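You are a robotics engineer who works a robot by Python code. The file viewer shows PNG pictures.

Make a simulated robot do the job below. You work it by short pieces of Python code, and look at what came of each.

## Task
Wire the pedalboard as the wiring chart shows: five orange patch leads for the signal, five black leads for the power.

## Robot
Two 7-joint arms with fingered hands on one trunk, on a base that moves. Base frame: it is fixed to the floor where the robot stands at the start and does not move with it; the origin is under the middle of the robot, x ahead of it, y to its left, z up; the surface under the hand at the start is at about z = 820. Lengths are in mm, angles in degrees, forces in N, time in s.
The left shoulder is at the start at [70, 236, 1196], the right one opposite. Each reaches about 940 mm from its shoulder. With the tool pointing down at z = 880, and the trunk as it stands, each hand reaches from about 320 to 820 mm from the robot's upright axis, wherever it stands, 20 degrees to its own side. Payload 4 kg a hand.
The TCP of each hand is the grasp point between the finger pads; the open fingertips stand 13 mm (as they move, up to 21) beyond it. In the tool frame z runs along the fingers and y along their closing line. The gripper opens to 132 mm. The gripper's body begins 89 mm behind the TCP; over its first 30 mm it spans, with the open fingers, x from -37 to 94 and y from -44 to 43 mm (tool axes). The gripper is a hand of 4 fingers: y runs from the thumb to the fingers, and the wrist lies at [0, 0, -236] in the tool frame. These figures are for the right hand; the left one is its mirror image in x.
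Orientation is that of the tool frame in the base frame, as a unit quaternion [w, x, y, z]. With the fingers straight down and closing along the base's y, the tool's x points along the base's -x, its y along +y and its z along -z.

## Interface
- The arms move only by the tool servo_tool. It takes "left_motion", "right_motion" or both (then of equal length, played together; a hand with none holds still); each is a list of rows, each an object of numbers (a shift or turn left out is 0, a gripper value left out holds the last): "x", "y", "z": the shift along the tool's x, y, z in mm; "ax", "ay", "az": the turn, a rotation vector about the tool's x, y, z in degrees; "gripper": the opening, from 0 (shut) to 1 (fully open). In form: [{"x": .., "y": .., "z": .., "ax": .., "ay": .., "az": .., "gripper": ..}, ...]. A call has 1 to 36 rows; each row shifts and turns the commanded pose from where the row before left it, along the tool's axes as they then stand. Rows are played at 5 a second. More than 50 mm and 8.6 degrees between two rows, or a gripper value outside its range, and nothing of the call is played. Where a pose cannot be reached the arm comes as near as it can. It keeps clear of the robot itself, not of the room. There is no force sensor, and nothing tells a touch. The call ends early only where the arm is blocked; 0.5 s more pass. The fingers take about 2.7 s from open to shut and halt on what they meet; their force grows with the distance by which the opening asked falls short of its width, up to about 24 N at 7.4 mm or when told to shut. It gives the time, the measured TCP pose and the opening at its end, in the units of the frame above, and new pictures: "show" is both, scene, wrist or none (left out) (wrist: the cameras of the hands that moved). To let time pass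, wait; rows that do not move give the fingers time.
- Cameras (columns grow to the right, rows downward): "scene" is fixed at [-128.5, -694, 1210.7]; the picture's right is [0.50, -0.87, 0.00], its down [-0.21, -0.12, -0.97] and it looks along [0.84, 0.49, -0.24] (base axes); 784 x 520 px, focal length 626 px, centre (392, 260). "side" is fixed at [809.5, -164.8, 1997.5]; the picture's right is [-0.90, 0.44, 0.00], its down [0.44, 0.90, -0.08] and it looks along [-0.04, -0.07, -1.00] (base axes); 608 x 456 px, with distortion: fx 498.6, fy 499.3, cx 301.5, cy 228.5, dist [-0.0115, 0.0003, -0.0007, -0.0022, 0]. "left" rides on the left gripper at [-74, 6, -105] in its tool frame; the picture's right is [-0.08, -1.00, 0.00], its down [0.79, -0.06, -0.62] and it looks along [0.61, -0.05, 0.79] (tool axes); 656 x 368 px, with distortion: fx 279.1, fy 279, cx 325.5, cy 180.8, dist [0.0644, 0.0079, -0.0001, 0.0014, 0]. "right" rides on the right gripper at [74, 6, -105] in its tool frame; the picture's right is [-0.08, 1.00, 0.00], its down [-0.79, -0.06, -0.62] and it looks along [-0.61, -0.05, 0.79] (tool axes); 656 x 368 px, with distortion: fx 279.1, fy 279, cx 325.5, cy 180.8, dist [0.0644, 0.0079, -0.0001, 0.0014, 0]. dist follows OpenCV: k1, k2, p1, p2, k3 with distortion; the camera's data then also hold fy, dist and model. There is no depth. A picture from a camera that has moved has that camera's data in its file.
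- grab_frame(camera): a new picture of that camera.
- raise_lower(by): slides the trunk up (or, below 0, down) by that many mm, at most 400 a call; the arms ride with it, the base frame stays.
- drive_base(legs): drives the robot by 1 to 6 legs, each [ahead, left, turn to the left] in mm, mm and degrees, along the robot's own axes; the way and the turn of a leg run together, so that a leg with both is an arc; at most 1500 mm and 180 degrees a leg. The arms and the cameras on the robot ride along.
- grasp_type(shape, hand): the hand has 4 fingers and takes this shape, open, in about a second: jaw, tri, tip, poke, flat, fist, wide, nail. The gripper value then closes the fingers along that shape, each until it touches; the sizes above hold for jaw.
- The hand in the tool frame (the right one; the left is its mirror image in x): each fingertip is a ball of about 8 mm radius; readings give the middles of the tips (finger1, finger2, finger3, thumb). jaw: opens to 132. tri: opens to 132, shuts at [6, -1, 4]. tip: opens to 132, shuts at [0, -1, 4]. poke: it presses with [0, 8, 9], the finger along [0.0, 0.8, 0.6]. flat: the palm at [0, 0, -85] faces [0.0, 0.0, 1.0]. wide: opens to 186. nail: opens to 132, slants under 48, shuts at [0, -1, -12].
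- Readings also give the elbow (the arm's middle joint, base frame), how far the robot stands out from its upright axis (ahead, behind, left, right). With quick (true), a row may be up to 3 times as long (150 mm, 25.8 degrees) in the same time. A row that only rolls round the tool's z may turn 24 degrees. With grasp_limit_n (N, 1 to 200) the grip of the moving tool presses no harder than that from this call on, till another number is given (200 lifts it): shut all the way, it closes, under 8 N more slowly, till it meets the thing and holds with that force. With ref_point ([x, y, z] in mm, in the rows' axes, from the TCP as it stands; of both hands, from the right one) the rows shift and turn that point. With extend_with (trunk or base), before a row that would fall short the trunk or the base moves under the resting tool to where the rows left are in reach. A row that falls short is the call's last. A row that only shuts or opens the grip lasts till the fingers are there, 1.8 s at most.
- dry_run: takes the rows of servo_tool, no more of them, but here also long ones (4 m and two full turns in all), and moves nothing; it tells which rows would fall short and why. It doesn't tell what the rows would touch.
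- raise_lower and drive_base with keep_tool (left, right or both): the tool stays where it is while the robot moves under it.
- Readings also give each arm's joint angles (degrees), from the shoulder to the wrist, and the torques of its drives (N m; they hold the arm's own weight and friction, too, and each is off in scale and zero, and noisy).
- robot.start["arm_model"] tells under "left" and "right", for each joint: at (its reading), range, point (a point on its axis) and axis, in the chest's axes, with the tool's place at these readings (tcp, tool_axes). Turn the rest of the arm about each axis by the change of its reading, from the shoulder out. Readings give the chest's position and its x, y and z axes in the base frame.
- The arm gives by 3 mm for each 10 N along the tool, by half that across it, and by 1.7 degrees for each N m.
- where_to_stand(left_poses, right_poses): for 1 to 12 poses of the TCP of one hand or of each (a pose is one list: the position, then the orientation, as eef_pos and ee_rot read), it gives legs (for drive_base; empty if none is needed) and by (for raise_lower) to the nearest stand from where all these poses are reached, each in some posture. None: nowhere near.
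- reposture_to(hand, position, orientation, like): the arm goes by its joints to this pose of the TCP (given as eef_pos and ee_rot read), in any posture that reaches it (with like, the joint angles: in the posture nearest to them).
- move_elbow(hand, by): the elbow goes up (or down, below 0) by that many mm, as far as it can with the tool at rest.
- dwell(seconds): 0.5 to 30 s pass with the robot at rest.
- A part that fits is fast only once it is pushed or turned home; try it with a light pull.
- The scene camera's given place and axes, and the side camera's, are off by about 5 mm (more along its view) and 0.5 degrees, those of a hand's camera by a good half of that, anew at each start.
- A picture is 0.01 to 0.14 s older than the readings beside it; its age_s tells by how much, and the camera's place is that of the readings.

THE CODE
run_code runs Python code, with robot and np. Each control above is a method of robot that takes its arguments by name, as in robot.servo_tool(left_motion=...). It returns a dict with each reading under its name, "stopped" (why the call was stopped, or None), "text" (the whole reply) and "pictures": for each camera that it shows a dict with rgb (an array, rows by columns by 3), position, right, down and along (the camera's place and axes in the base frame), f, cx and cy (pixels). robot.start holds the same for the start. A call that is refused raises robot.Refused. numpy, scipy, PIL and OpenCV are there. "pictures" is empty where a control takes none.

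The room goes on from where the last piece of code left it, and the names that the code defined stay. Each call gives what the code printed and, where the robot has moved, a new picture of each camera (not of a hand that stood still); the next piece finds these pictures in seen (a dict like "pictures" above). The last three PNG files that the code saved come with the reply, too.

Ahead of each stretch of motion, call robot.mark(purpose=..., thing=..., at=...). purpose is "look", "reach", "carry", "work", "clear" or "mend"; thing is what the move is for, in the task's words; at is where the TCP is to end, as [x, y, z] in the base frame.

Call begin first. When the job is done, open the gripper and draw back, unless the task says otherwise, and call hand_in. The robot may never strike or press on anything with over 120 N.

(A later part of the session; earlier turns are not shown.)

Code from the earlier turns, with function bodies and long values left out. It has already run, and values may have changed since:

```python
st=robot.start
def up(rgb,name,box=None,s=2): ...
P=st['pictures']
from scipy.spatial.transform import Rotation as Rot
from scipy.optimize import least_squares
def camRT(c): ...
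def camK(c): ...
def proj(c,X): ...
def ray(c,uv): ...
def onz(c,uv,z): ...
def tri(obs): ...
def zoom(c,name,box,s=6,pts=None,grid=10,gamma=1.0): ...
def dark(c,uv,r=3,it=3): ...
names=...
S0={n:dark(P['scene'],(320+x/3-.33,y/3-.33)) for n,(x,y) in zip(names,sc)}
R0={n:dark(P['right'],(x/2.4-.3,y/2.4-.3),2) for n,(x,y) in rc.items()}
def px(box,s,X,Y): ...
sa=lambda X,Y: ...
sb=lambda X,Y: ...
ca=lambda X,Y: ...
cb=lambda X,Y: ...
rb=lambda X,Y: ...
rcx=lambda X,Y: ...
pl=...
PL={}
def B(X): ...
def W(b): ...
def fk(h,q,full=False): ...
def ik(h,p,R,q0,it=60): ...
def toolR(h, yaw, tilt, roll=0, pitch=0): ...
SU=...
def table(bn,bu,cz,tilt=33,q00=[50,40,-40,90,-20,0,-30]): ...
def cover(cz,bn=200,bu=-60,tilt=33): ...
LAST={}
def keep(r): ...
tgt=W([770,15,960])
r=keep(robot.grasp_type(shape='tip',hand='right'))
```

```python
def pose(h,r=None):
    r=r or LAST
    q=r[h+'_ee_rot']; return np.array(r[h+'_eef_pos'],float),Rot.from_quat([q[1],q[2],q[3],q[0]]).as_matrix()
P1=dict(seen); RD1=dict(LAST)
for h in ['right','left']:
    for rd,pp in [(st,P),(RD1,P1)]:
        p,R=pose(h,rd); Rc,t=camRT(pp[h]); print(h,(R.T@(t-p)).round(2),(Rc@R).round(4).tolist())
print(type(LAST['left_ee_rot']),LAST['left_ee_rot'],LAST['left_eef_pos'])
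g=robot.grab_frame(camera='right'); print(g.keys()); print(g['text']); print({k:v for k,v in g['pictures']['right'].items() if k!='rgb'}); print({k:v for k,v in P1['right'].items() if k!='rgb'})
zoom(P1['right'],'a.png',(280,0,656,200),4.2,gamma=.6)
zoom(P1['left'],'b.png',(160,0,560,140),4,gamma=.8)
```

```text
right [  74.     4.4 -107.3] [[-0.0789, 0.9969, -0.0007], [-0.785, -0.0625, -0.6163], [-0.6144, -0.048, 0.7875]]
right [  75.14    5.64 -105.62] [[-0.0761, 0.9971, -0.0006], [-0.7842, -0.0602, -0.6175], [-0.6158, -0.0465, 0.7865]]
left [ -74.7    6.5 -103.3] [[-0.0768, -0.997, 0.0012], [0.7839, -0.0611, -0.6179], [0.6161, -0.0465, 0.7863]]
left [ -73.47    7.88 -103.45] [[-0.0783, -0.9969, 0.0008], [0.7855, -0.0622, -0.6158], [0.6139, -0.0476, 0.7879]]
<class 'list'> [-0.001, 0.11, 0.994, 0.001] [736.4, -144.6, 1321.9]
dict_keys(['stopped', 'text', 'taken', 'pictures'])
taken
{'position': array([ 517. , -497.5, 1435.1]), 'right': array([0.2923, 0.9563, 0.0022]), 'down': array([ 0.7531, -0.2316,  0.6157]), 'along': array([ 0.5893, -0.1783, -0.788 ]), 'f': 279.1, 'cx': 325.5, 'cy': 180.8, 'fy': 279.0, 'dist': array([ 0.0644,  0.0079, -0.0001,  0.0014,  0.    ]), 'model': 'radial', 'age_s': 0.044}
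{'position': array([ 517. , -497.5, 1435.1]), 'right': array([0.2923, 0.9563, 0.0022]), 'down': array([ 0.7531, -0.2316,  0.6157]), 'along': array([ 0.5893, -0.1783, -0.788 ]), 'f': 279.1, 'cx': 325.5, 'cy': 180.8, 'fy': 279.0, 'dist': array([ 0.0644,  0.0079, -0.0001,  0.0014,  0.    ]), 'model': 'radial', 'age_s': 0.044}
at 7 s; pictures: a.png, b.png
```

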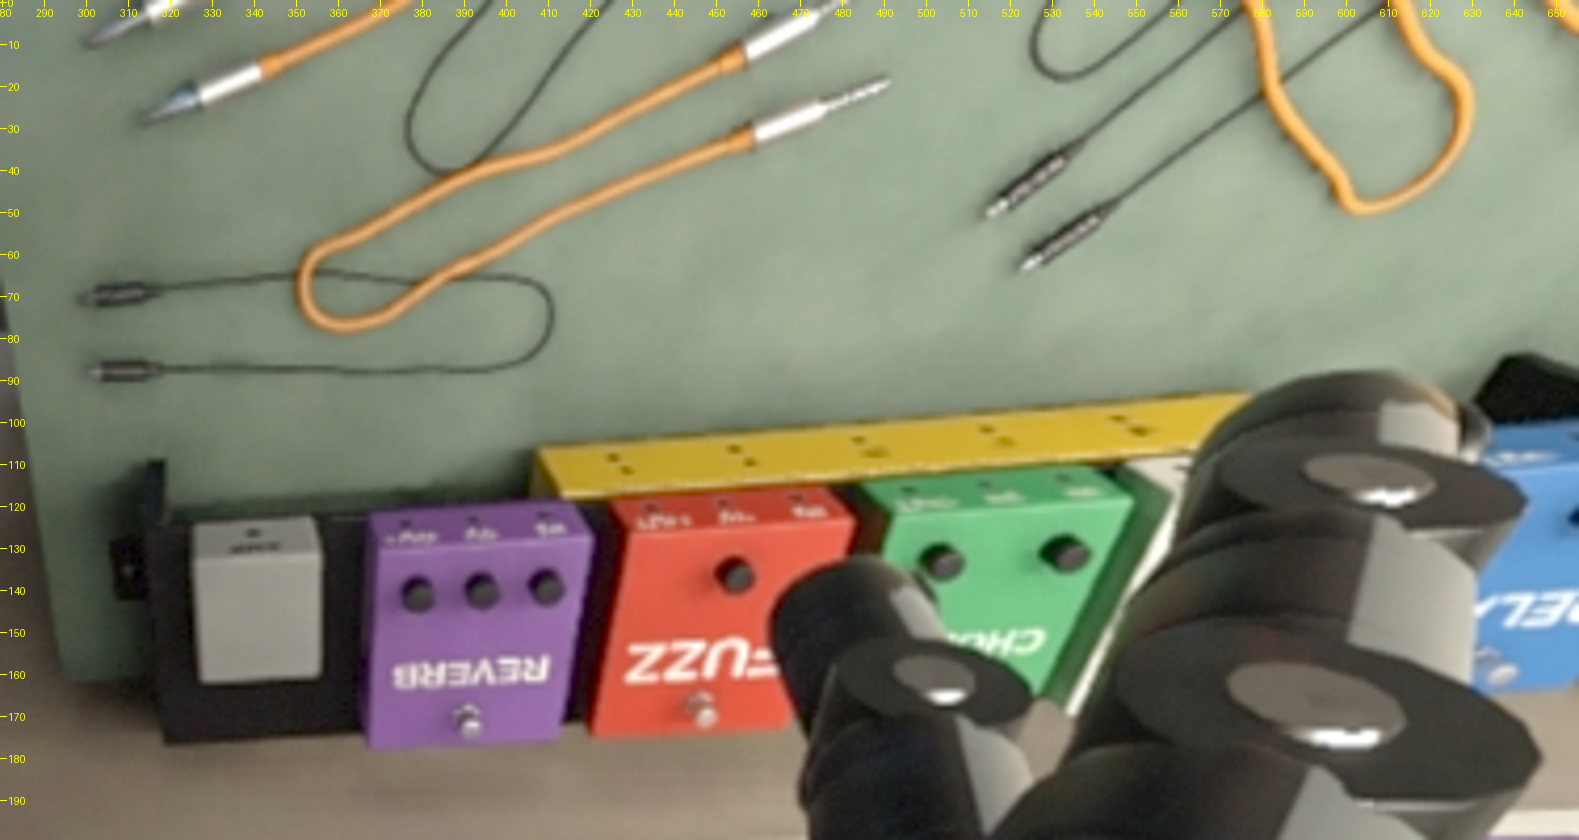

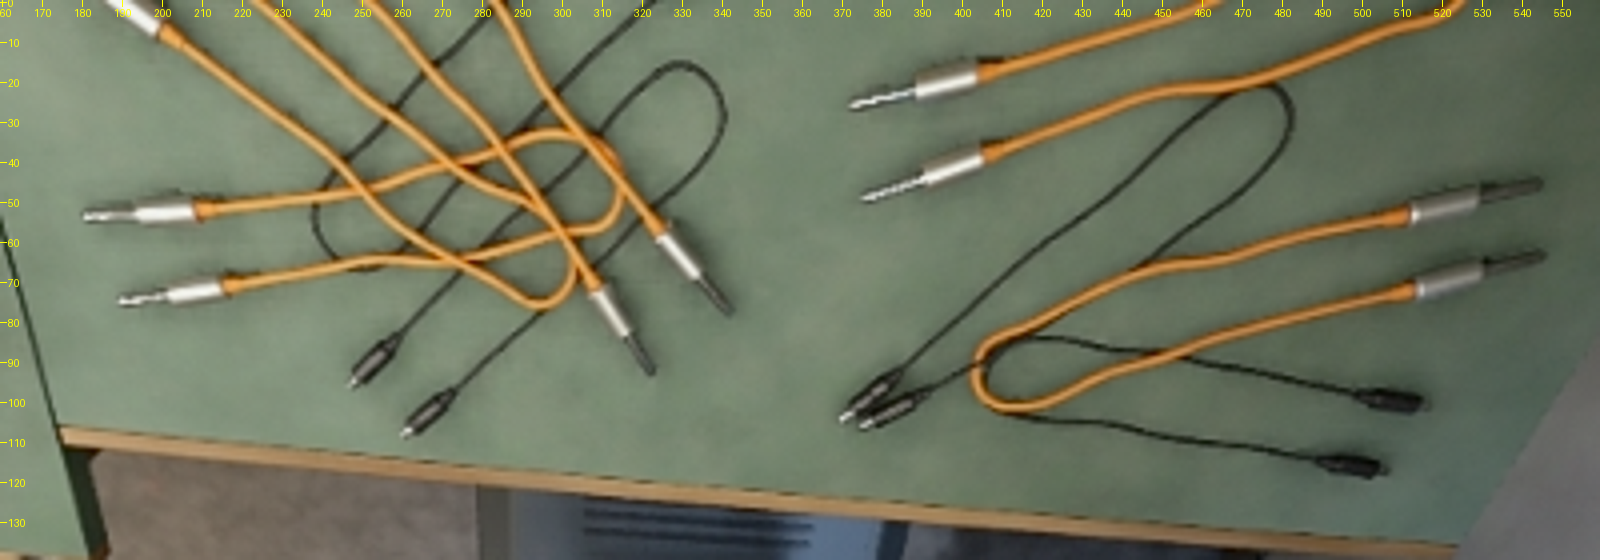

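```python
def ortho(M):
    U,S,Vt=np.linalg.svd(M);return U@Vt
_al=np.array([-0.615,-0.047,0.787]);_al/=np.linalg.norm(_al);_r=np.cross(_al,[0,0,1.]);_r/=np.linalg.norm(_r)
MR={'right':np.array([_r,np.cross(_al,_r),_al])}
_al2=_al*[-1,1,1];_r2=np.cross(_al2,[0,0,1.]);_r2/=np.linalg.norm(_r2);MR['left']=np.array([_r2,np.cross(_al2,_r2),_al2])
MT={'right':np.array([74.2,5.9,-105.]),'left':np.array([-74.2,5.9,-105.])}
print(MR)
def toolpose(h,c):
    Rc,t=camRT(c);R=Rc.T@MR[h];return t-R@MT[h],R
CAL={k:np.zeros(6) for k in ['scene','side','right','left']}
def cal(name,c,d=None):
    d=CAL[name] if d is None else d
    R,t=camRT(c);R2=Rot.from_rotvec(np.radians(d[3:])).as_matrix()@R
    o=dict(c);o.update(position=t+d[:3]@R,right=R2[0],down=R2[1],along=R2[2]);return o
# socket model: n0,u0,z0,yaw,supply dn,du,dz, amp du, scale
SOCK=np.array([875.4,-24.3,926.2,0,0,0,-57,0,1.])
SREL={}
for i,pn in enumerate(['DELAY','TUNER','CHORUS','FUZZ','REVERB']):
    for j,s in enumerate(['IN','9V','OUT']): SREL[pn+'_'+s]=(2-i)*112+(1-j)*32
SREL['AMP']=-328.5
for i,s in enumerate('ABCDEF'): SREL[s]=145-58*i
def sock(n,S=None):
    S=SOCK if S is None else S
    l=np.array([0,SREL[n],0.])
    if len(n)==1: l=l+S[4:7]
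    if n=='AMP': l[1]+=S[7]
    l[1]*=S[8]
    a=np.radians(S[3]);return W([S[0]+l[0]*np.cos(a)-l[1]*np.sin(a),S[1]+l[0]*np.sin(a)+l[1]*np.cos(a),S[2]+l[2]])
OBS=[]  # (camname, cam, landmark, uv, sigma)
LM={}
for n in names: OBS.append(('scene',P['scene'],n,S0[n],.15))
for n in R0: OBS.append(('right',P['right'],n,R0[n],.15))
r1=lambda X,Y:px((280,0),4.2,X,Y); l1=lambda X,Y:px((160,0),4,X,Y)
for n,q in {'F':(613,458),'E':(735,449),'D':(859,440),'C':(987,429),'B':(1118,419),'AMP':(253,533),'REVERB_OUT':(405,524),'REVERB_9V':(474,520),'REVERB_IN':(544,516),'FUZZ_IN':(797,498),'CHORUS_OUT':(909,490)}.items():
    OBS.append(('right',P1['right'],n,dark(P1['right'],r1(*q),2,2),.3))
for n,v in pl.items():
    for k,q in enumerate(v):
        LM[n+str(k)]=PL[n][k].copy()
        for cn,u in zip(['side','scene','right'],q):
            if u is not None: OBS.append((cn,P[cn],n+str(k),u,.6))
for n,q in {'O1a0':(890,82),'O1a1':(752,134),'O1b1':(745,55),'O2a0':(140,121),'O2a1':(261,71),'O2b0':(86,44),'B1a0':(86,372),'B1a1':(162,370),'B1b0':(77,300),'B1b1':(158,289),'B4a0':(1017,270),'B4a1':(1118,202),'B4b0':(982,218),'B4b1':(1080,144)}.items(): OBS.append(('right',P1['right'],n,r1(*q),.6))
for n,q in {'O1a0':(850,105),'O1a1':(978,75),'O1b0':(862,199),'O1b1':(982,155),'O2a0':(1543,183),'O2a1':(1409,215),'O2b0':(1545,255),'O2b1':(1416,290),'B2a0':(1431,405),'B2b0':(1390,471),'B3a0':(839,420),'B3b0':(858,428),'O3a0':(732,314),'O3a1':(661,234),'O3b0':(654,375),'O3b1':(596,288),'O5a0':(82,215),'O5a1':(196,210),'O5b0':(118,303),'O5b1':(222,287),'B5a0':(349,387),'B5b0':(402,437),'O4b1':(160,31)}.items(): OBS.append(('left',P1['left'],n,l1(*q),.6))
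def BA(verbose=True):
    global SOCK
    cn=list(CAL);ln=list(LM)
    x0=np.concatenate([CAL[k] for k in cn]+[SOCK]+[LM[k] for k in ln])
    groups={}
    for o in OBS: groups.setdefault((o[0],id(o[1])),[]).append(o)
    def un(x):
        return {k:x[6*i:6*i+6] for i,k in enumerate(cn)},x[24:33],{k:x[33+3*i:36+3*i] for i,k in enumerate(ln)}
    def f(x,det=False):
        C,S,L=un(x);res=[];info=[]
        SS={n:sock(n,S) for n in SREL}
        for (k,_),g in groups.items():
            c=cal(k,g[0][1],C[k]);X=np.array([SS[o[2]] if o[2] in SS else L[o[2]] for o in g])
            e=proj(c,X)-np.array([o[3] for o in g]);res.append((e/np.array([o[4] for o in g])[:,None]).ravel());info.append((k,len(g),np.sqrt((e**2).mean()).round(2)))
        for k in cn:
            s=np.array([4,4,7,.35,.35,.35])*(1 if k in('scene','side') else .55);res.append(C[k]/s)
        res.append([(S[8]-1)/.002,S[4]/1.])
        return info if det else np.concatenate(res)
    s=least_squares(f,x0,loss='soft_l1',f_scale=1.5,x_scale='jac')
    C,S,L=un(s.x);CAL.update(C);SOCK=S.copy();LM.update(L)
    if verbose:
        print([(a,b,float(c)) for a,b,c in f(s.x,True)])
        cov=np.linalg.inv(s.jac.T@s.jac);sd=np.sqrt(np.diag(cov))
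        for i,k in enumerate(cn): print(k,CAL[k].round(2),sd[6*i:6*i+6].round(2))
        print('SOCK',SOCK.round(3),sd[24:33].round(2))
np.set_printoptions(suppress=True,linewidth=160)
BA()
for n in pl:
    a_,b_=B(LM[n+'0']),B(LM[n+'1']);d=a_-b_;print(n,a_.round(1),b_.round(1),'%.1f %.1f'%(np.linalg.norm(d),np.degrees(np.arctan2(d[1],d[0]))))
c=cal('right',P1['right']);cs=cal('scene',P['scene'])
print('leg',B(onz(c,r1(148,462),821)),B(onz(c,r1(166,460),821)))
print('deck corner',tri([(cs,px((480,240),7,1190,628)),(c,r1(146,527))]),B(tri([(cs,px((480,240),7,1190,628)),(c,r1(146,527))])[0]))
print('reverb top corner',B(tri([(cs,px((480,240),7,688,330)),(c,r1(371,549))])[0]))
print('supply low corner',B(tri([(cs,px((480,240),7,283,655)),(c,r1(538,449))])[0]))
print('knob',B(tri([(cs,px((480,240),7,663,236)),(c,r1(417,598))])[0]))
```

```text
{'right': array([[-0.07620057,  0.99709251,  0.        ],
       [-0.78478911, -0.05997575, -0.61685408],
       [-0.61506059, -0.04700463,  0.78707753]]), 'left': array([[-0.07620057, -0.99709251,  0.        ],
       [ 0.78478911, -0.05997575, -0.61685408],
       [ 0.61506059, -0.04700463,  0.78707753]])}
[('scene', 60, 0.16), ('right', 48, 0.17), ('right', 25, 0.23), ('side', 40, 0.2), ('left', 23, 0.21)]
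scene [ 7.54  3.39 -1.95 -0.11  0.44  0.05] [1.64 2.48 1.68 0.1  0.11 0.1 ]
side [ 0.71 -1.48  8.16 -0.05 -0.05 -0.03] [3.45 3.36 2.9  0.17 0.18 0.12]
right [ 0.41  0.43 -3.29 -0.15 -0.28 -0.15] [1.53 1.69 2.2  0.1  0.1  0.08]
left [ 0.79  0.62 -0.14  0.06 -0.19 -0.23] [1.84 1.94 2.24 0.17 0.13 0.13]
SOCK [879.64  -18.874 923.133  -0.515   0.011  -0.002 -57.498   1.706   1.024] [2.2  2.09 2.35 0.11 0.29 0.2  0.21 0.23 0.  ]
O1a [729.8 -64.1 830. ] [ 744.8 -119.1  831.1] 57.0 105.2
O1b [691.4 -77.7 830.4] [ 713.1 -130.3  830.9] 56.8 112.4
O2a [ 715.3 -395.   831. ] [ 699.6 -340.4  831.5] 56.8 -74.0
O2b [ 684.8 -415.2  830.7] [ 666.3 -361.6  831.8] 56.8 -70.9
O3a [631.1 -21.7 828.1] [669.4  19.  836.4] 56.5 -133.2
O3b [595.5  16.7 826.2] [641.4  49.9 836.4] 57.5 -144.1
O4a [796.6 281.4 829.3] [765.9 235.  832.4] 55.7 56.5
O4b [759.7 293.4 830.5] [730.3 246.8 832.2] 55.1 57.7
O5a [648.7 301.4 827.9] [657.3 246.4 831.6] 55.7 99.0
O5b [608.9 293.9 829.1] [622.1 240.4 830.8] 55.1 103.9
B1a [ 826.5 -434.4  830. ] [ 828.1 -393.7  828.8] 40.8 -92.2
B1b [ 790.3 -433.4  828.4] [ 788.3 -392.   829. ] 41.5 -87.3
B2a [ 607.7 -403.2  829.1] [ 612.  -361.6  829. ] 41.9 -95.9
B2b [ 570.3 -400.6  829.5] [ 574.5 -358.2  829.1] 42.6 -95.7
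B3a [579.6 -88.4 828.9] [ 609.8 -116.9  828. ] 41.6 136.6
B3b [575.3 -99.8 828. ] [ 600.3 -133.6  829.9] 42.1 126.4
B4a [816.9  21.5 828.6] [790.9  53.4 828.6] 41.1 -50.9
B4b [791.1  -3.1 828.2] [764.3  28.  827.8] 41.0 -49.3
B5a [574.9 182.1 827.8] [604.7 153.6 827.5] 41.1 136.3
B5b [548.9 155.4 827.9] [578.1 124.3 827.6] 42.6 133.2
leg [[ 880.89664672 -407.23958333  821.        ]] [[ 880.46074551 -397.19763226  821.        ]]
deck corner (array([ 764.27118088, -593.11770733,  906.24754781]), [array([-0.4,  0.1]), array([-0.2,  0.1])]) [ 877.89271609 -406.45225022  906.24754781]
reverb top corner [ 875.44362224 -298.8517691   947.19356946]
supply low corner [ 877.96206836 -201.03519989  848.15512527]
knob [ 896.11060079 -279.8418339   960.30154735]
at 7 s; pictures: none, as the robot has not moved
```

```python
def chest():
    return np.array(LAST['chest position'],float),ortho(np.array(LAST['chest axes'],float).T)
BY=-12.97  # yaw of board frame
def tochest(p,R,dz=0):
    c,Rc=chest();return Rc.T@(p-c-[0,0,dz]),Rc.T@R
rng=np.random.default_rng(0)
def gik(h,p,R,dz=0,n=10):
    pc,Rc=tochest(p,R,dz);best=None
    seeds=[[30,35,-55,95,-35,-60,0],[10,28,-40,90,0,-95,40],[60,20,-95,70,-55,15,-80],[80,22,-125,90,-75,-25,140],[20,60,-20,80,-40,-40,0],[0,20,-10,70,0,-90,0]]
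    for s in seeds:
        q,e,a,mg=ik(h,pc,Rc,s,80)
        sc_=mg-e-3*a
        if best is None or sc_>best[0]: best=(sc_,q,e,a,mg)
    return best[1:]
print(chest()[1].round(3), B(chest()[0]))
for h in ['left','right']:
    print(h,fk(h,LAST[h+'_joint angles'])[0],tochest(*pose(h))[0])
for n in ['B5a','B5b','B4a','B3a','B2a','O3a','O5a','O4a']:
    a_,b_=LM[n+'0'],LM[n+'1'];d=a_-b_;yaw=np.degrees(np.arctan2(d[1],d[0]))
    for h in ['left','right']:
        if (h=='left' and n in('B2a',)) or (h=='right' and n in('O5a','O4a')): continue
        for dz in [-60,0,60]:
            q,e,a,mg=gik(h,b_+d*.3,toolR(h,yaw,34,3),dz);print(n,h,dz,q.round(),'%.0f %.0f m%.0f'%(e,a,mg))
```

```text
[[ 0.976  0.217  0.003]
 [-0.217  0.976 -0.002]
 [-0.003  0.001  1.   ]] [ 201.30517552  -61.79543923 1394.9       ]
left [545.09594496  84.56305171 -70.68851738] [549.62197529  82.08238356 -71.20826207]
right [ 483.73930463 -315.35210105  -61.53782529] [ 487.02226813 -315.61202224  -63.68454886]
B5a left -60 [  87.    7. -137.   83.  -74.   18. -151.] 0 0 m10
B5a left 0 [  78.    5. -136.   71.  -74.   14. -156.] 0 0 m10
B5a left 60 [  68.    1. -137.   55.  -72.   14. -163.] 0 0 m9
B5a right -60 [  70.  -18. -111.   43.  -58.   30.  -69.] 0 0 m5
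B5a right 0 [  65.  -23. -130.   31.  -42.   43.  -61.] 27 2 m0
B5a right 60 [  56.  -23. -147.   20.  -13.   54.  -38.] 32 10 m0
B5b left -60 [  87.    5. -135.   88.  -74.   16. -146.] 0 0 m10
B5b left 0 [  77.    3. -135.   76.  -74.   12. -152.] 0 0 m10
B5b left 60 [  67.   -0. -135.   61.  -74.    9. -159.] 0 0 m10
B5b right -60 [  66.   -7. -100.   61.  -60.   15.  -65.] 0 0 m16
B5b right 0 [  59.  -12. -102.   46.  -59.   16.  -75.] 0 0 m11
B5b right 60 [  56.  -21. -123.   29.  -45.   33.  -70.] 0 0 m2
B4a left -60 [ 57.  40. -84.  85. -38. -11. -21.] 0 0 m46
B4a left 0 [ 51.  35. -84.  75. -33.  -9. -27.] 0 0 m51
B4a left 60 [ 47.  29. -84.  63. -28.  -4. -34.] 0 0 m52
B4a right -60 [ 46. -23. -65.  35.  -7. -86.  29.] 0 0 m0
B4a right 0 [ 47. -23. -66.  11.   0. -71.  25.] 129 9 m0
B4a right 60 [ 42. -19. -71.  19.  -0. -72.  28.] 128 7 m4
B3a left -60 [  28.  -19.  -45.   57.   11. -115.   82.] 37 9 m0
B3a left 0 [  29.  -22.  -43.   42.    9. -112.   83.] 0 0 m1
B3a left 60 [ 39. -23. -35.  12.  -2. -93.  92.] 81 6 m0
B3a right -60 [  71.   26. -105.   83.  -62.   20.  -79.] 0 0 m22
B3a right 0 [  64.   22. -104.   71.  -61.   19.  -87.] 0 0 m23
B3a right 60 [  58.   15. -104.   56.  -60.   20.  -95.] 0 0 m24
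B2a right -60 [   5.   30.  -34.  108.   -1. -114.   39.] 0 0 m1
B2a right 0 [   6.   30.  -39.   98.    2. -106.   42.] 0 0 m9
B2a right 60 [  8.  28. -44.  87.   2. -97.  44.] 0 0 m18
O3a left -60 [  74.   22. -108.   70.  -62.   28.  -83.] 0 0 m22
O3a left 0 [  68.   17. -108.   58.  -62.   28.  -91.] 0 0 m22
O3a left 60 [  62.    8. -113.   39.  -59.   34.  -98.] 0 0 m25
O3a right -60 [  40.  -23.  -38.   35.    6. -115.   81.] 41 3 m0
O3a right 0 [  44.  -23.  -33.   16.   -1. -101.   88.] 85 7 m0
O3a right 60 [ 39. -21. -36.  19.  -0. -98.  87.] 102 6 m2
O5a left -60 [  12.   27.  -34.   99.    1. -114.   36.] 0 0 m1
O5a left 0 [  12.   25.  -37.   89.    0. -105.   39.] 0 0 m10
O5a left 60 [ 14.  23. -41.  78.   1. -96.  42.] 0 0 m19
O4a left -60 [ 20.  29. -32.  92. -35. -88.  30.] 0 0 m27
O4a left 0 [ 24.  31. -45.  83. -22. -80.  28.] 0 0 m35
O4a left 60 [ 27.  29. -55.  72. -14. -71.  28.] 0 0 m44
at 7 s; pictures: none, as the robot has not moved
```

```python
def quat(R):
    q=Rot.from_matrix(R).as_quat();return [float(q[3]),float(q[0]),float(q[1]),float(q[2])]
def fl(p): return [round(float(x),1) for x in p]
def plugax(n):
    a_,b_=LM[n+'0'],LM[n+'1'];d=a_-b_;return a_,b_,np.degrees(np.arctan2(d[1],d[0]))
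def dirv(yaw,pitch=0): 
    y,p=np.radians([yaw,pitch]);return np.array([np.cos(y)*np.cos(p),np.sin(y)*np.cos(p),np.sin(p)])
a_,b_,yaw=plugax('B4a')
g=a_-28.5*dirv(yaw)
Rg=toolR('left',yaw,34,3)
pre=g+[0,0,130]-25*dirv(yaw)
q,e,a,mg=gik('left',pre,Rg);print(q.round(),e,a,mg)
q0=np.array(LAST['left_joint angles']);c,Rc=chest()
for f in np.linspace(0,1,9):
    p_,R_,pts,_=fk('left',q0+(q-q0)*f,True);print(B(Rc@p_+c).round(),B(Rc@pts[3]+c).round(),(Rc@R_)[:,2].round(2))
QL=q
```

```text
[ 63.  47. -84.  97. -43. -11. -13.] 0.0017930041820080833 0.00011848559339480656 40.679782265763464
[ 746.   27. 1322.] [ 529.  226. 1618.] [ 0.  0. -1.]
[ 761.   17. 1267.] [ 554.  251. 1575.] [-0.03 -0.08 -1.  ]
[ 771.    7. 1214.] [ 571.  276. 1529.] [-0.05 -0.18 -0.98]
[ 779.   -1. 1164.] [ 579.  301. 1481.] [-0.06 -0.28 -0.96]
[ 784.   -5. 1119.] [ 578.  324. 1434.] [-0.05 -0.38 -0.93]
[ 787.   -2. 1076.] [ 569.  347. 1388.] [-0.01 -0.45 -0.89]
[ 789.   10. 1036.] [ 551.  369. 1347.] [ 0.05 -0.51 -0.86]
[788.  31. 996.] [ 527.  390. 1311.] [ 0.12 -0.53 -0.84]
[783.  63. 959.] [ 497.  410. 1282.] [ 0.21 -0.52 -0.83]
at 7 s; pictures: none, as the robot has not moved
```

```python
robot.mark(purpose='reach',thing='black power lead (C to DELAY 9V), first plug',at=fl(g))
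r=keep(robot.reposture_to(hand='left',position=fl(pre),orientation=quat(Rg),like=fl(QL)))
print(r['text']);print(pre,quat(Rg))
```

```text
clock: 11.0
left_eef_pos: [777.4, -114.7, 959.5]
left_ee_rot: [0.178, 0.814, -0.5, 0.235]
left_gripper_width: 131.9
left_shape: tip
left_fingertips: [[-22.8, 101.8, -10.8], [0.1, 73.8, 5.1], [22.7, 103.3, -12.3], [0.7, -75.5, 4.2]]
left_joint angles: [62.5, 47.5, -83.0, 97.7, -44.0, -11.4, -13.3]
left_joint torques: [18.98, 2.53, 11.26, 3.95, 0.96, -0.38, -0.05]
left_elbow: [571.3, 288.3, 1280.8]
right_eef_pos: [590.0, -519.3, 1329.0]
right_ee_rot: [-0.001, 0.11, 0.994, 0.0]
right_gripper_width: 131.8
right_shape: tip
right_fingertips: [[23.1, 103.5, -12.5], [-0.2, 74.6, 4.3], [-23.5, 103.5, -12.0], [0.2, -76.4, 4.0]]
right_joint angles: [-21.0, 145.9, 30.3, 104.2, -69.7, 47.5, 49.3]
right_joint torques: [20.05, 5.12, 4.98, -4.74, 0.02, 0.14, 0.14]
right_elbow: [283.9, -549.6, 1661.8]
trunk travel left (down, up): [-875.0, 65.0]
robot x, y, heading: [177.0, -105.1, -12.7]
stands out: [664.0, 288.0, 545.0, 500.0]
chest position: [181.9, -104.8, 1394.5]
chest axes: [[0.9761, -0.2173, -0.0034], [0.2173, 0.9761, 0.0], [0.0033, -0.0007, 1.0]]
[ 777.28979953 -114.33609797  958.55221641] [0.17582554155027258, 0.8153749067912711, -0.49911367849666993, 0.2348077431670475]
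at 11 s; pictures: scene, left, side
```

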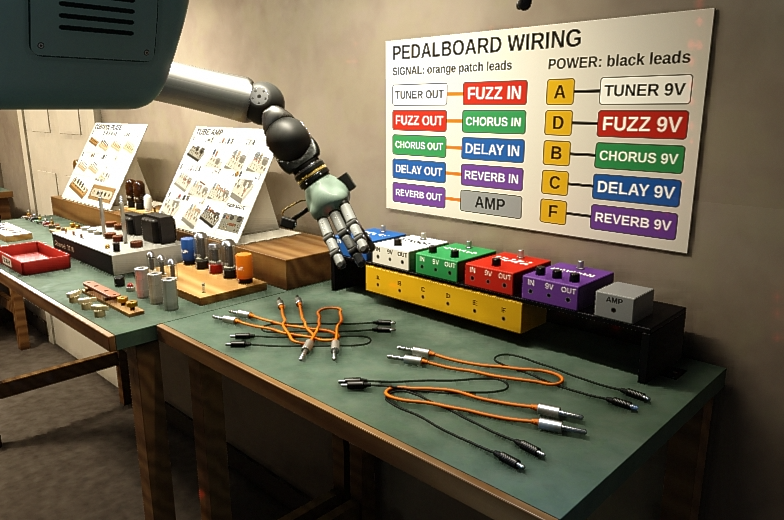

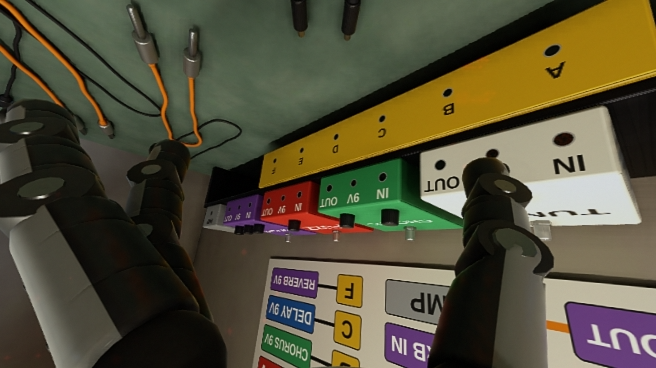

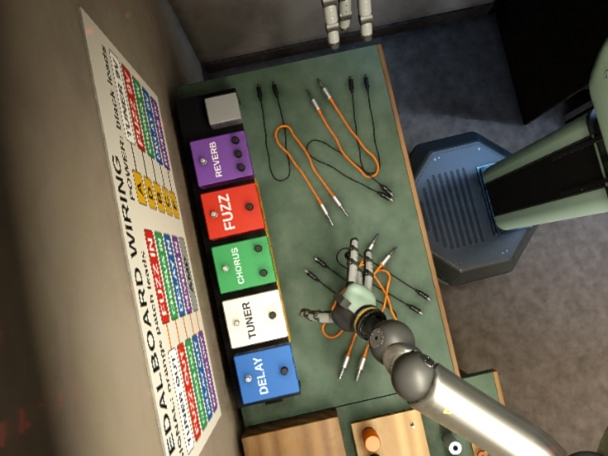

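```python
P2=dict(seen)
c=cal('left',P2['left'])
pts=proj(c,[sock(n) for n in names]+[LM[k] for k in ['B4a0','B4b0','O1a0','O1a1','O1b0','O1b1']])
zoom(P2['left'],'a.png',(410,20,640,200),7,pts,gamma=.7)
zoom(P2['left'],'b.png',(190,90,420,240),7,pts,gamma=.7)
zoom(P2['left'],'c.png',(110,0,380,100),6,pts,gamma=.6)
p,R=toolpose('left',P2['left']);print(p-pre,np.degrees(Rot.from_matrix(R@Rg.T).as_rotvec()))
```

```text
[ 0.83345258  0.57095511 -0.10112379] [-0.17619657  0.1780626  -0.24207749]
at 11 s; pictures: a.png, b.png, c.png
```

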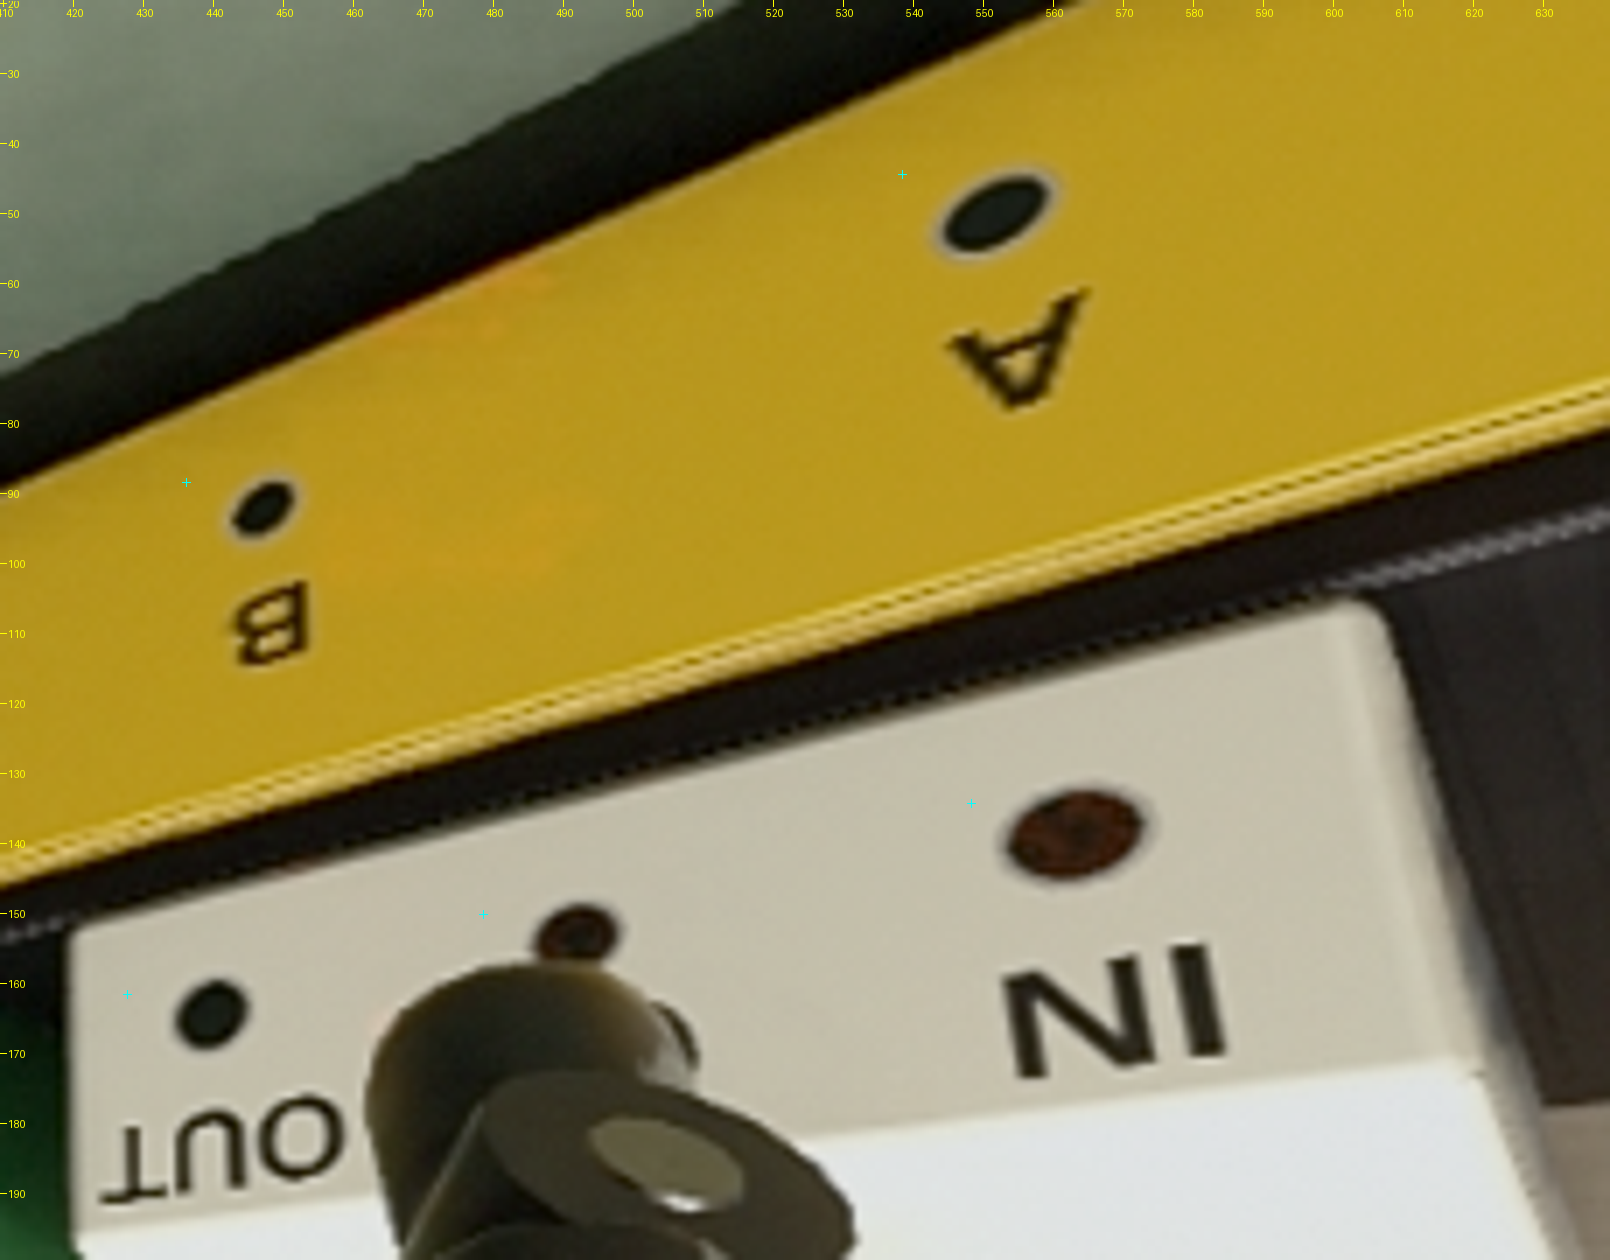

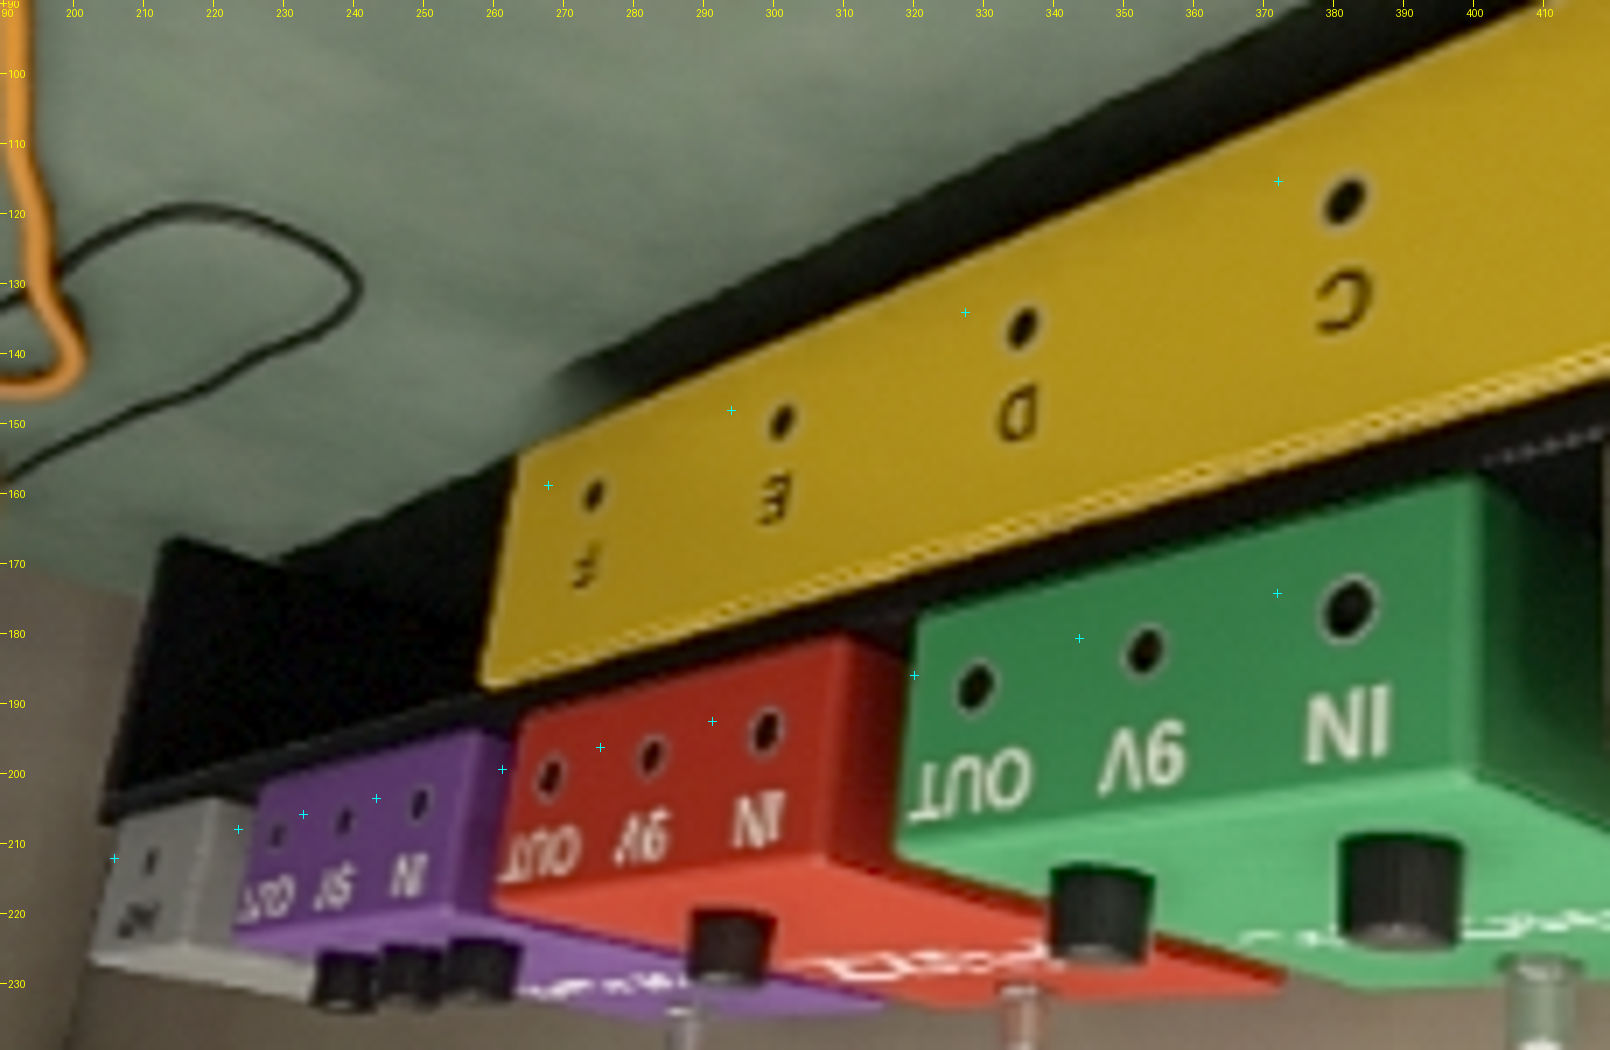

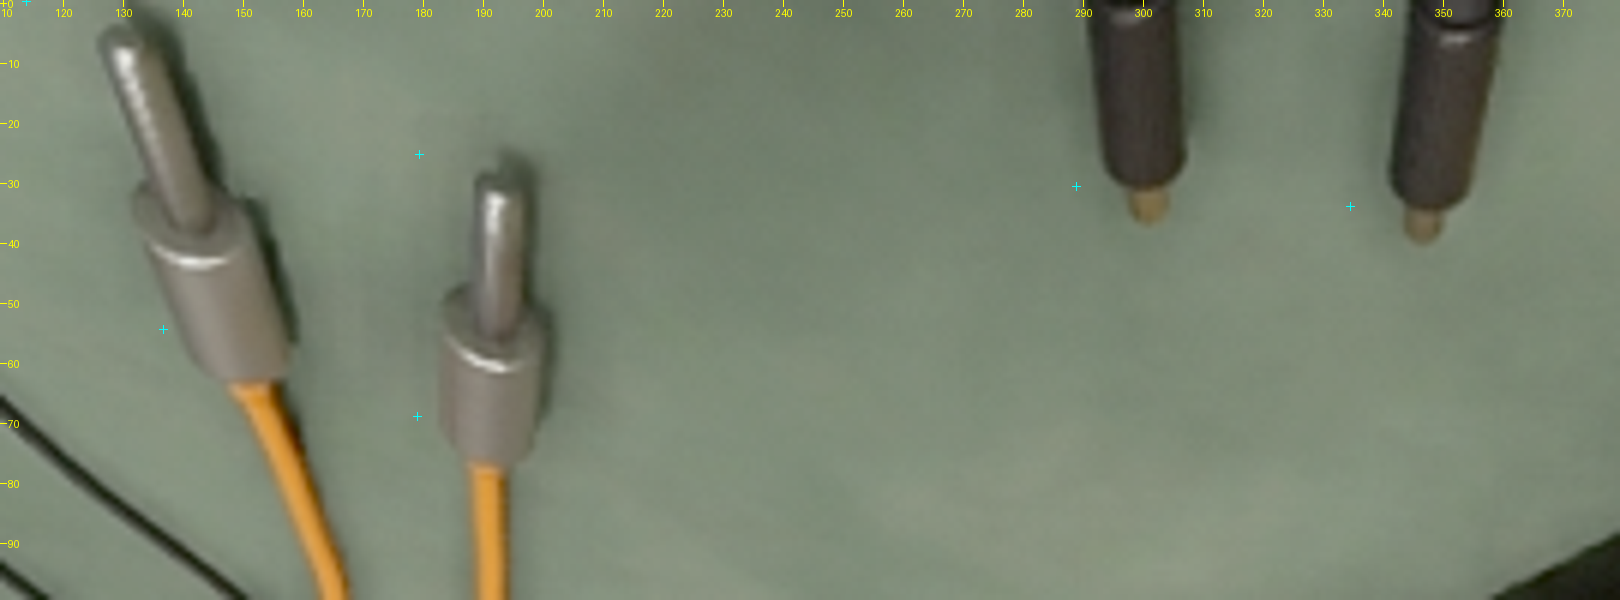

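```python
def blob(c,uv,r):
    g=c['rgb'].astype(float)@[.3,.5,.2];u,v=uv
    for _ in range(4):
        x0,y0=int(round(u)),int(round(v));R=int(np.ceil(r))+1
        if x0-R<0 or y0-R<0 or x0+R>=g.shape[1] or y0+R>=g.shape[0]: return None
        w=g[y0-R:y0+R+1,x0-R:x0+R+1];yy,xx=np.mgrid[y0-R:y0+R+1,x0-R:x0+R+1]
        m=(xx-u)**2+(yy-v)**2<=r*r
        bg=np.percentile(w[m],80);lo=w[m].min()
        ww=np.clip((bg-w)/(bg-lo+1e-6)-.25,0,.45)*m
        u,v=(ww*xx).sum()/ww.sum(),(ww*yy).sum()/ww.sum()
    return np.array([u,v])
la=lambda X,Y:px((410,20),7,X,Y);lb=lambda X,Y:px((190,90),7,X,Y);lc=lambda X,Y:px((110,0),6,X,Y)
for n,q,rr in [('A',la(995,213),11),('B',la(263,508),7),('TUNER_IN',la(1074,834),13),('TUNER_OUT',la(211,1015),7.5),('C',lb(1345,201),5.5),('D',lb(1022,328),4.5),('E',lb(782,422),4),('F',lb(594,495),3.5),('CHORUS_IN',lb(1348,608),6),('CHORUS_9V',lb(1145,650),5),('CHORUS_OUT',lb(976,687),5),('FUZZ_IN',lb(765,732),4),('FUZZ_9V',lb(651,757),3.5),('FUZZ_OUT',lb(549,778),3.5),('REVERB_IN',lb(419,803),3),('AMP',lb(151,861),2.5)]:
    u=blob(P2['left'],q,rr);OBS.append(('left',P2['left'],n,u,.2));print(n,(u-q).round(1),end=' ')
for n,q in {'B4a0':lc(1422,228),'B4b0':lc(1149,206),'O1a0':lc(497,186),'O1b0':lc(122,40)}.items(): OBS.append(('left',P2['left'],n,q,1.))
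PRE={id(P[k]) for k in P}
ODO=np.zeros(3)
SOCK=np.array([879.,-20,924,0,0,0,-57,-335,114,32.5,59])
def sock(n,S=None):
    S=SOCK if S is None else S
    if len(n)==1: l=np.array([0,(2.5-'ABCDEF'.index(n))*S[10],0])+S[4:7]
    elif n=='AMP': l=np.array([0,S[7],0])
    else:
        pn,s=n.split('_');l=np.array([0,(2-['DELAY','TUNER','CHORUS','FUZZ','REVERB'].index(pn))*S[8]+(1-['IN','9V','OUT'].index(s))*S[9],0])
    a=np.radians(S[3]);return W([S[0]+l[0]*np.cos(a)-l[1]*np.sin(a),S[1]+l[0]*np.sin(a)+l[1]*np.cos(a),S[2]+l[2]])
def cal(name,c,d=None,odo=None,own=None):
    d=CAL[name] if d is None else d; odo=ODO if odo is None else odo
    if own is not None: d=d+own
    R,t=camRT(c);R2=Rot.from_rotvec(np.radians(d[3:])).as_matrix()@R;t=t+d[:3]@R
    if name in('scene','side') or id(c) in PRE:
        Q=Rot.from_euler('z',odo[2],degrees=True).as_matrix();c0=np.array([177,-105,0.]);t=Q@(t-c0)+c0+[odo[0],odo[1],0];R2=R2@Q.T
    o=dict(c);o.update(position=t,right=R2[0],down=R2[1],along=R2[2]);return o
OWN={}
def BA(verbose=True,so=(.4,.06)):
    global SOCK,ODO
    cn=list(CAL);ln=list(LM);groups={}
    for o in OBS: groups.setdefault((o[0],id(o[1])),[]).append(o)
    hk=[k for k in groups if k[0] in('left','right')]
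    x0=np.concatenate([CAL[k] for k in cn]+[SOCK,ODO]+[OWN.get(k,np.zeros(6)) for k in hk]+[LM[k] for k in ln]);o1=38+6*len(hk)
    def un(x):
        return {k:x[6*i:6*i+6] for i,k in enumerate(cn)},x[24:35],x[35:38],{k:x[38+6*i:44+6*i] for i,k in enumerate(hk)},{k:x[o1+3*i:o1+3+3*i] for i,k in enumerate(ln)}
    def f(x,det=False):
        C,S,O,E,L=un(x);res=[];info=[]
        SS={n:sock(n,S) for n in SREL}
        for key,g in groups.items():
            k=key[0];c=cal(k,g[0][1],C[k],O,E.get(key));X=np.array([SS[o[2]] if o[2] in SS else L[o[2]] for o in g])
            e=proj(c,X)-np.array([o[3] for o in g]);e2=(e/np.array([o[4] for o in g])[:,None]).ravel();res.append(e2/(1+(e2/3)**2)**.25);info.append((k,len(g),float(np.sqrt((e**2).mean()).round(2)),E.get(key,np.zeros(0)).round(2).tolist()))
        for k in cn: res.append(C[k]/(np.array([4,4,7,.35,.35,.35])*(1 if k in('scene','side') else .55)))
        for k in hk: res.append(E[k]/np.array([so[0]]*3+[so[1]]*3))
        res.append([S[4]/1.,O[0]/10,O[1]/10,O[2]/1.])
        return info if det else np.concatenate(res)
    s=least_squares(f,x0,x_scale='jac',max_nfev=15)
    C,S,O,E,L=un(s.x);CAL.update(C);SOCK=S.copy();ODO=O.copy();LM.update(L);OWN.update(E)
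    if verbose:
        for i in f(s.x,True): print(i)
        sd=np.sqrt(np.diag(np.linalg.inv(s.jac.T@s.jac)))
        for i,k in enumerate(cn): print(k,CAL[k].round(2),sd[6*i:6*i+6].round(2))
        print('SOCK',SOCK.round(2),sd[24:35].round(2),'ODO',ODO.round(2),sd[35:38].round(2),'cost',s.cost)
BA()
for n in pl:
    a_,b_=B(LM[n+'0']),B(LM[n+'1']);d=a_-b_;print(n,a_.round(1),b_.round(1),'%.1f %.1f'%(np.linalg.norm(d),np.degrees(np.arctan2(d[1],d[0]))))
```

```text
A [0.1 0.2] B [0.1 0.2] TUNER_IN [0.2 0.2] TUNER_OUT [0.1 0.1] C [0.  0.2] D [0.1 0.1] E [0.  0.1] F [-0.1  0.1] CHORUS_IN [0.1 0.3] CHORUS_9V [0.1 0.2] CHORUS_OUT [-0.  0.] FUZZ_IN [ 0.2 -0.1] FUZZ_9V [0.1 0.1] FUZZ_OUT [0.2 0. ] REVERB_IN [0.1 0.1] AMP [0.  0.1] ('scene', 60, 0.17, [])
('right', 48, 0.17, [0.05, -0.03, 0.02, -0.01, -0.0, -0.02])
('right', 25, 0.22, [0.01, 0.07, -0.05, 0.01, -0.02, -0.02])
('side', 40, 0.2, [])
('left', 23, 0.21, [0.0, -0.05, 0.0, -0.01, 0.01, -0.04])
('left', 20, 0.13, [-0.06, 0.01, -0.04, 0.01, -0.02, 0.02])
scene [ 4.56  3.   -1.73 -0.12  0.25 -0.06] [2.21 2.11 2.59 0.08 0.12 0.09]
side [-0.2  -0.7   4.5   0.07  0.02 -0.2 ] [3.39 3.21 2.71 0.16 0.17 0.13]
right [ 1.94  1.06 -2.56 -0.01 -0.28 -0.34] [1.26 1.32 1.95 0.11 0.09 0.09]
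left [-1.71 -1.09 -3.5   0.01 -0.11 -0.16] [0.99 1.51 1.3  0.09 0.11 0.1 ]
SOCK [ 884.55  -15.02  922.31   -0.77   -0.13   -0.09  -57.61 -336.41  115.45   32.85   59.71] [0.97 0.72 1.81 0.12 0.15 0.08 0.16 0.74 0.26 0.09 0.14] ODO [ 0.65 -0.28  0.11] [1.15 1.44 0.1 ] cost 32.31235747883856
O1a [733.4 -60.7 829.3] [ 748.4 -115.8  830.2] 57.1 105.1
O1b [695.  -74.3 829.7] [ 716.6 -127.   829.9] 56.9 112.3
O2a [ 718.4 -392.6  829.7] [ 702.7 -337.8  830.3] 57.0 -74.0
O2b [ 687.8 -412.8  829.3] [ 669.3 -359.   830.5] 56.9 -71.0
O3a [634.3 -18.  827.3] [672.7  22.8 835.8] 56.7 -133.2
O3b [598.6  20.5 825.5] [644.6  53.8 835.8] 57.7 -144.1
O4a [800.9 286.  828.8] [770.  239.5 831.8] 56.0 56.4
O4b [763.8 298.1 830. ] [734.  251.3 831.9] 55.5 57.5
O5a [652.2 306.1 827.8] [660.9 251.  831.4] 55.9 98.9
O5b [612.3 298.6 829. ] [625.5 245.  830.6] 55.3 103.8
B1a [ 829.9 -432.4  828.5] [ 831.5 -391.5  827.5] 40.9 -92.3
B1b [ 793.5 -431.3  827. ] [ 791.6 -389.7  827.7] 41.6 -87.3
B2a [ 610.4 -400.7  827.7] [ 614.7 -358.9  827.8] 42.0 -95.9
B2b [ 572.9 -397.9  828.2] [ 577.1 -355.5  828. ] 42.7 -95.7
B3a [582.5 -84.9 828.1] [ 612.8 -113.6  827.1] 41.7 136.5
B3b [578.2 -96.3 827.2] [ 603.2 -130.3  829.1] 42.2 126.3
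B4a [821.5  25.8 827.1] [795.1  57.4 827.8] 41.1 -50.2
B4b [795.3   1.  826.6] [768.4  31.8 827. ] 41.0 -48.9
B5a [578.1 186.5 827.4] [608. 158. 827.] 41.3 136.3
B5b [552.  159.7 827.4] [581.2 128.6 827. ] 42.7 133.2
at 11 s; pictures: none, as the robot has not moved
```

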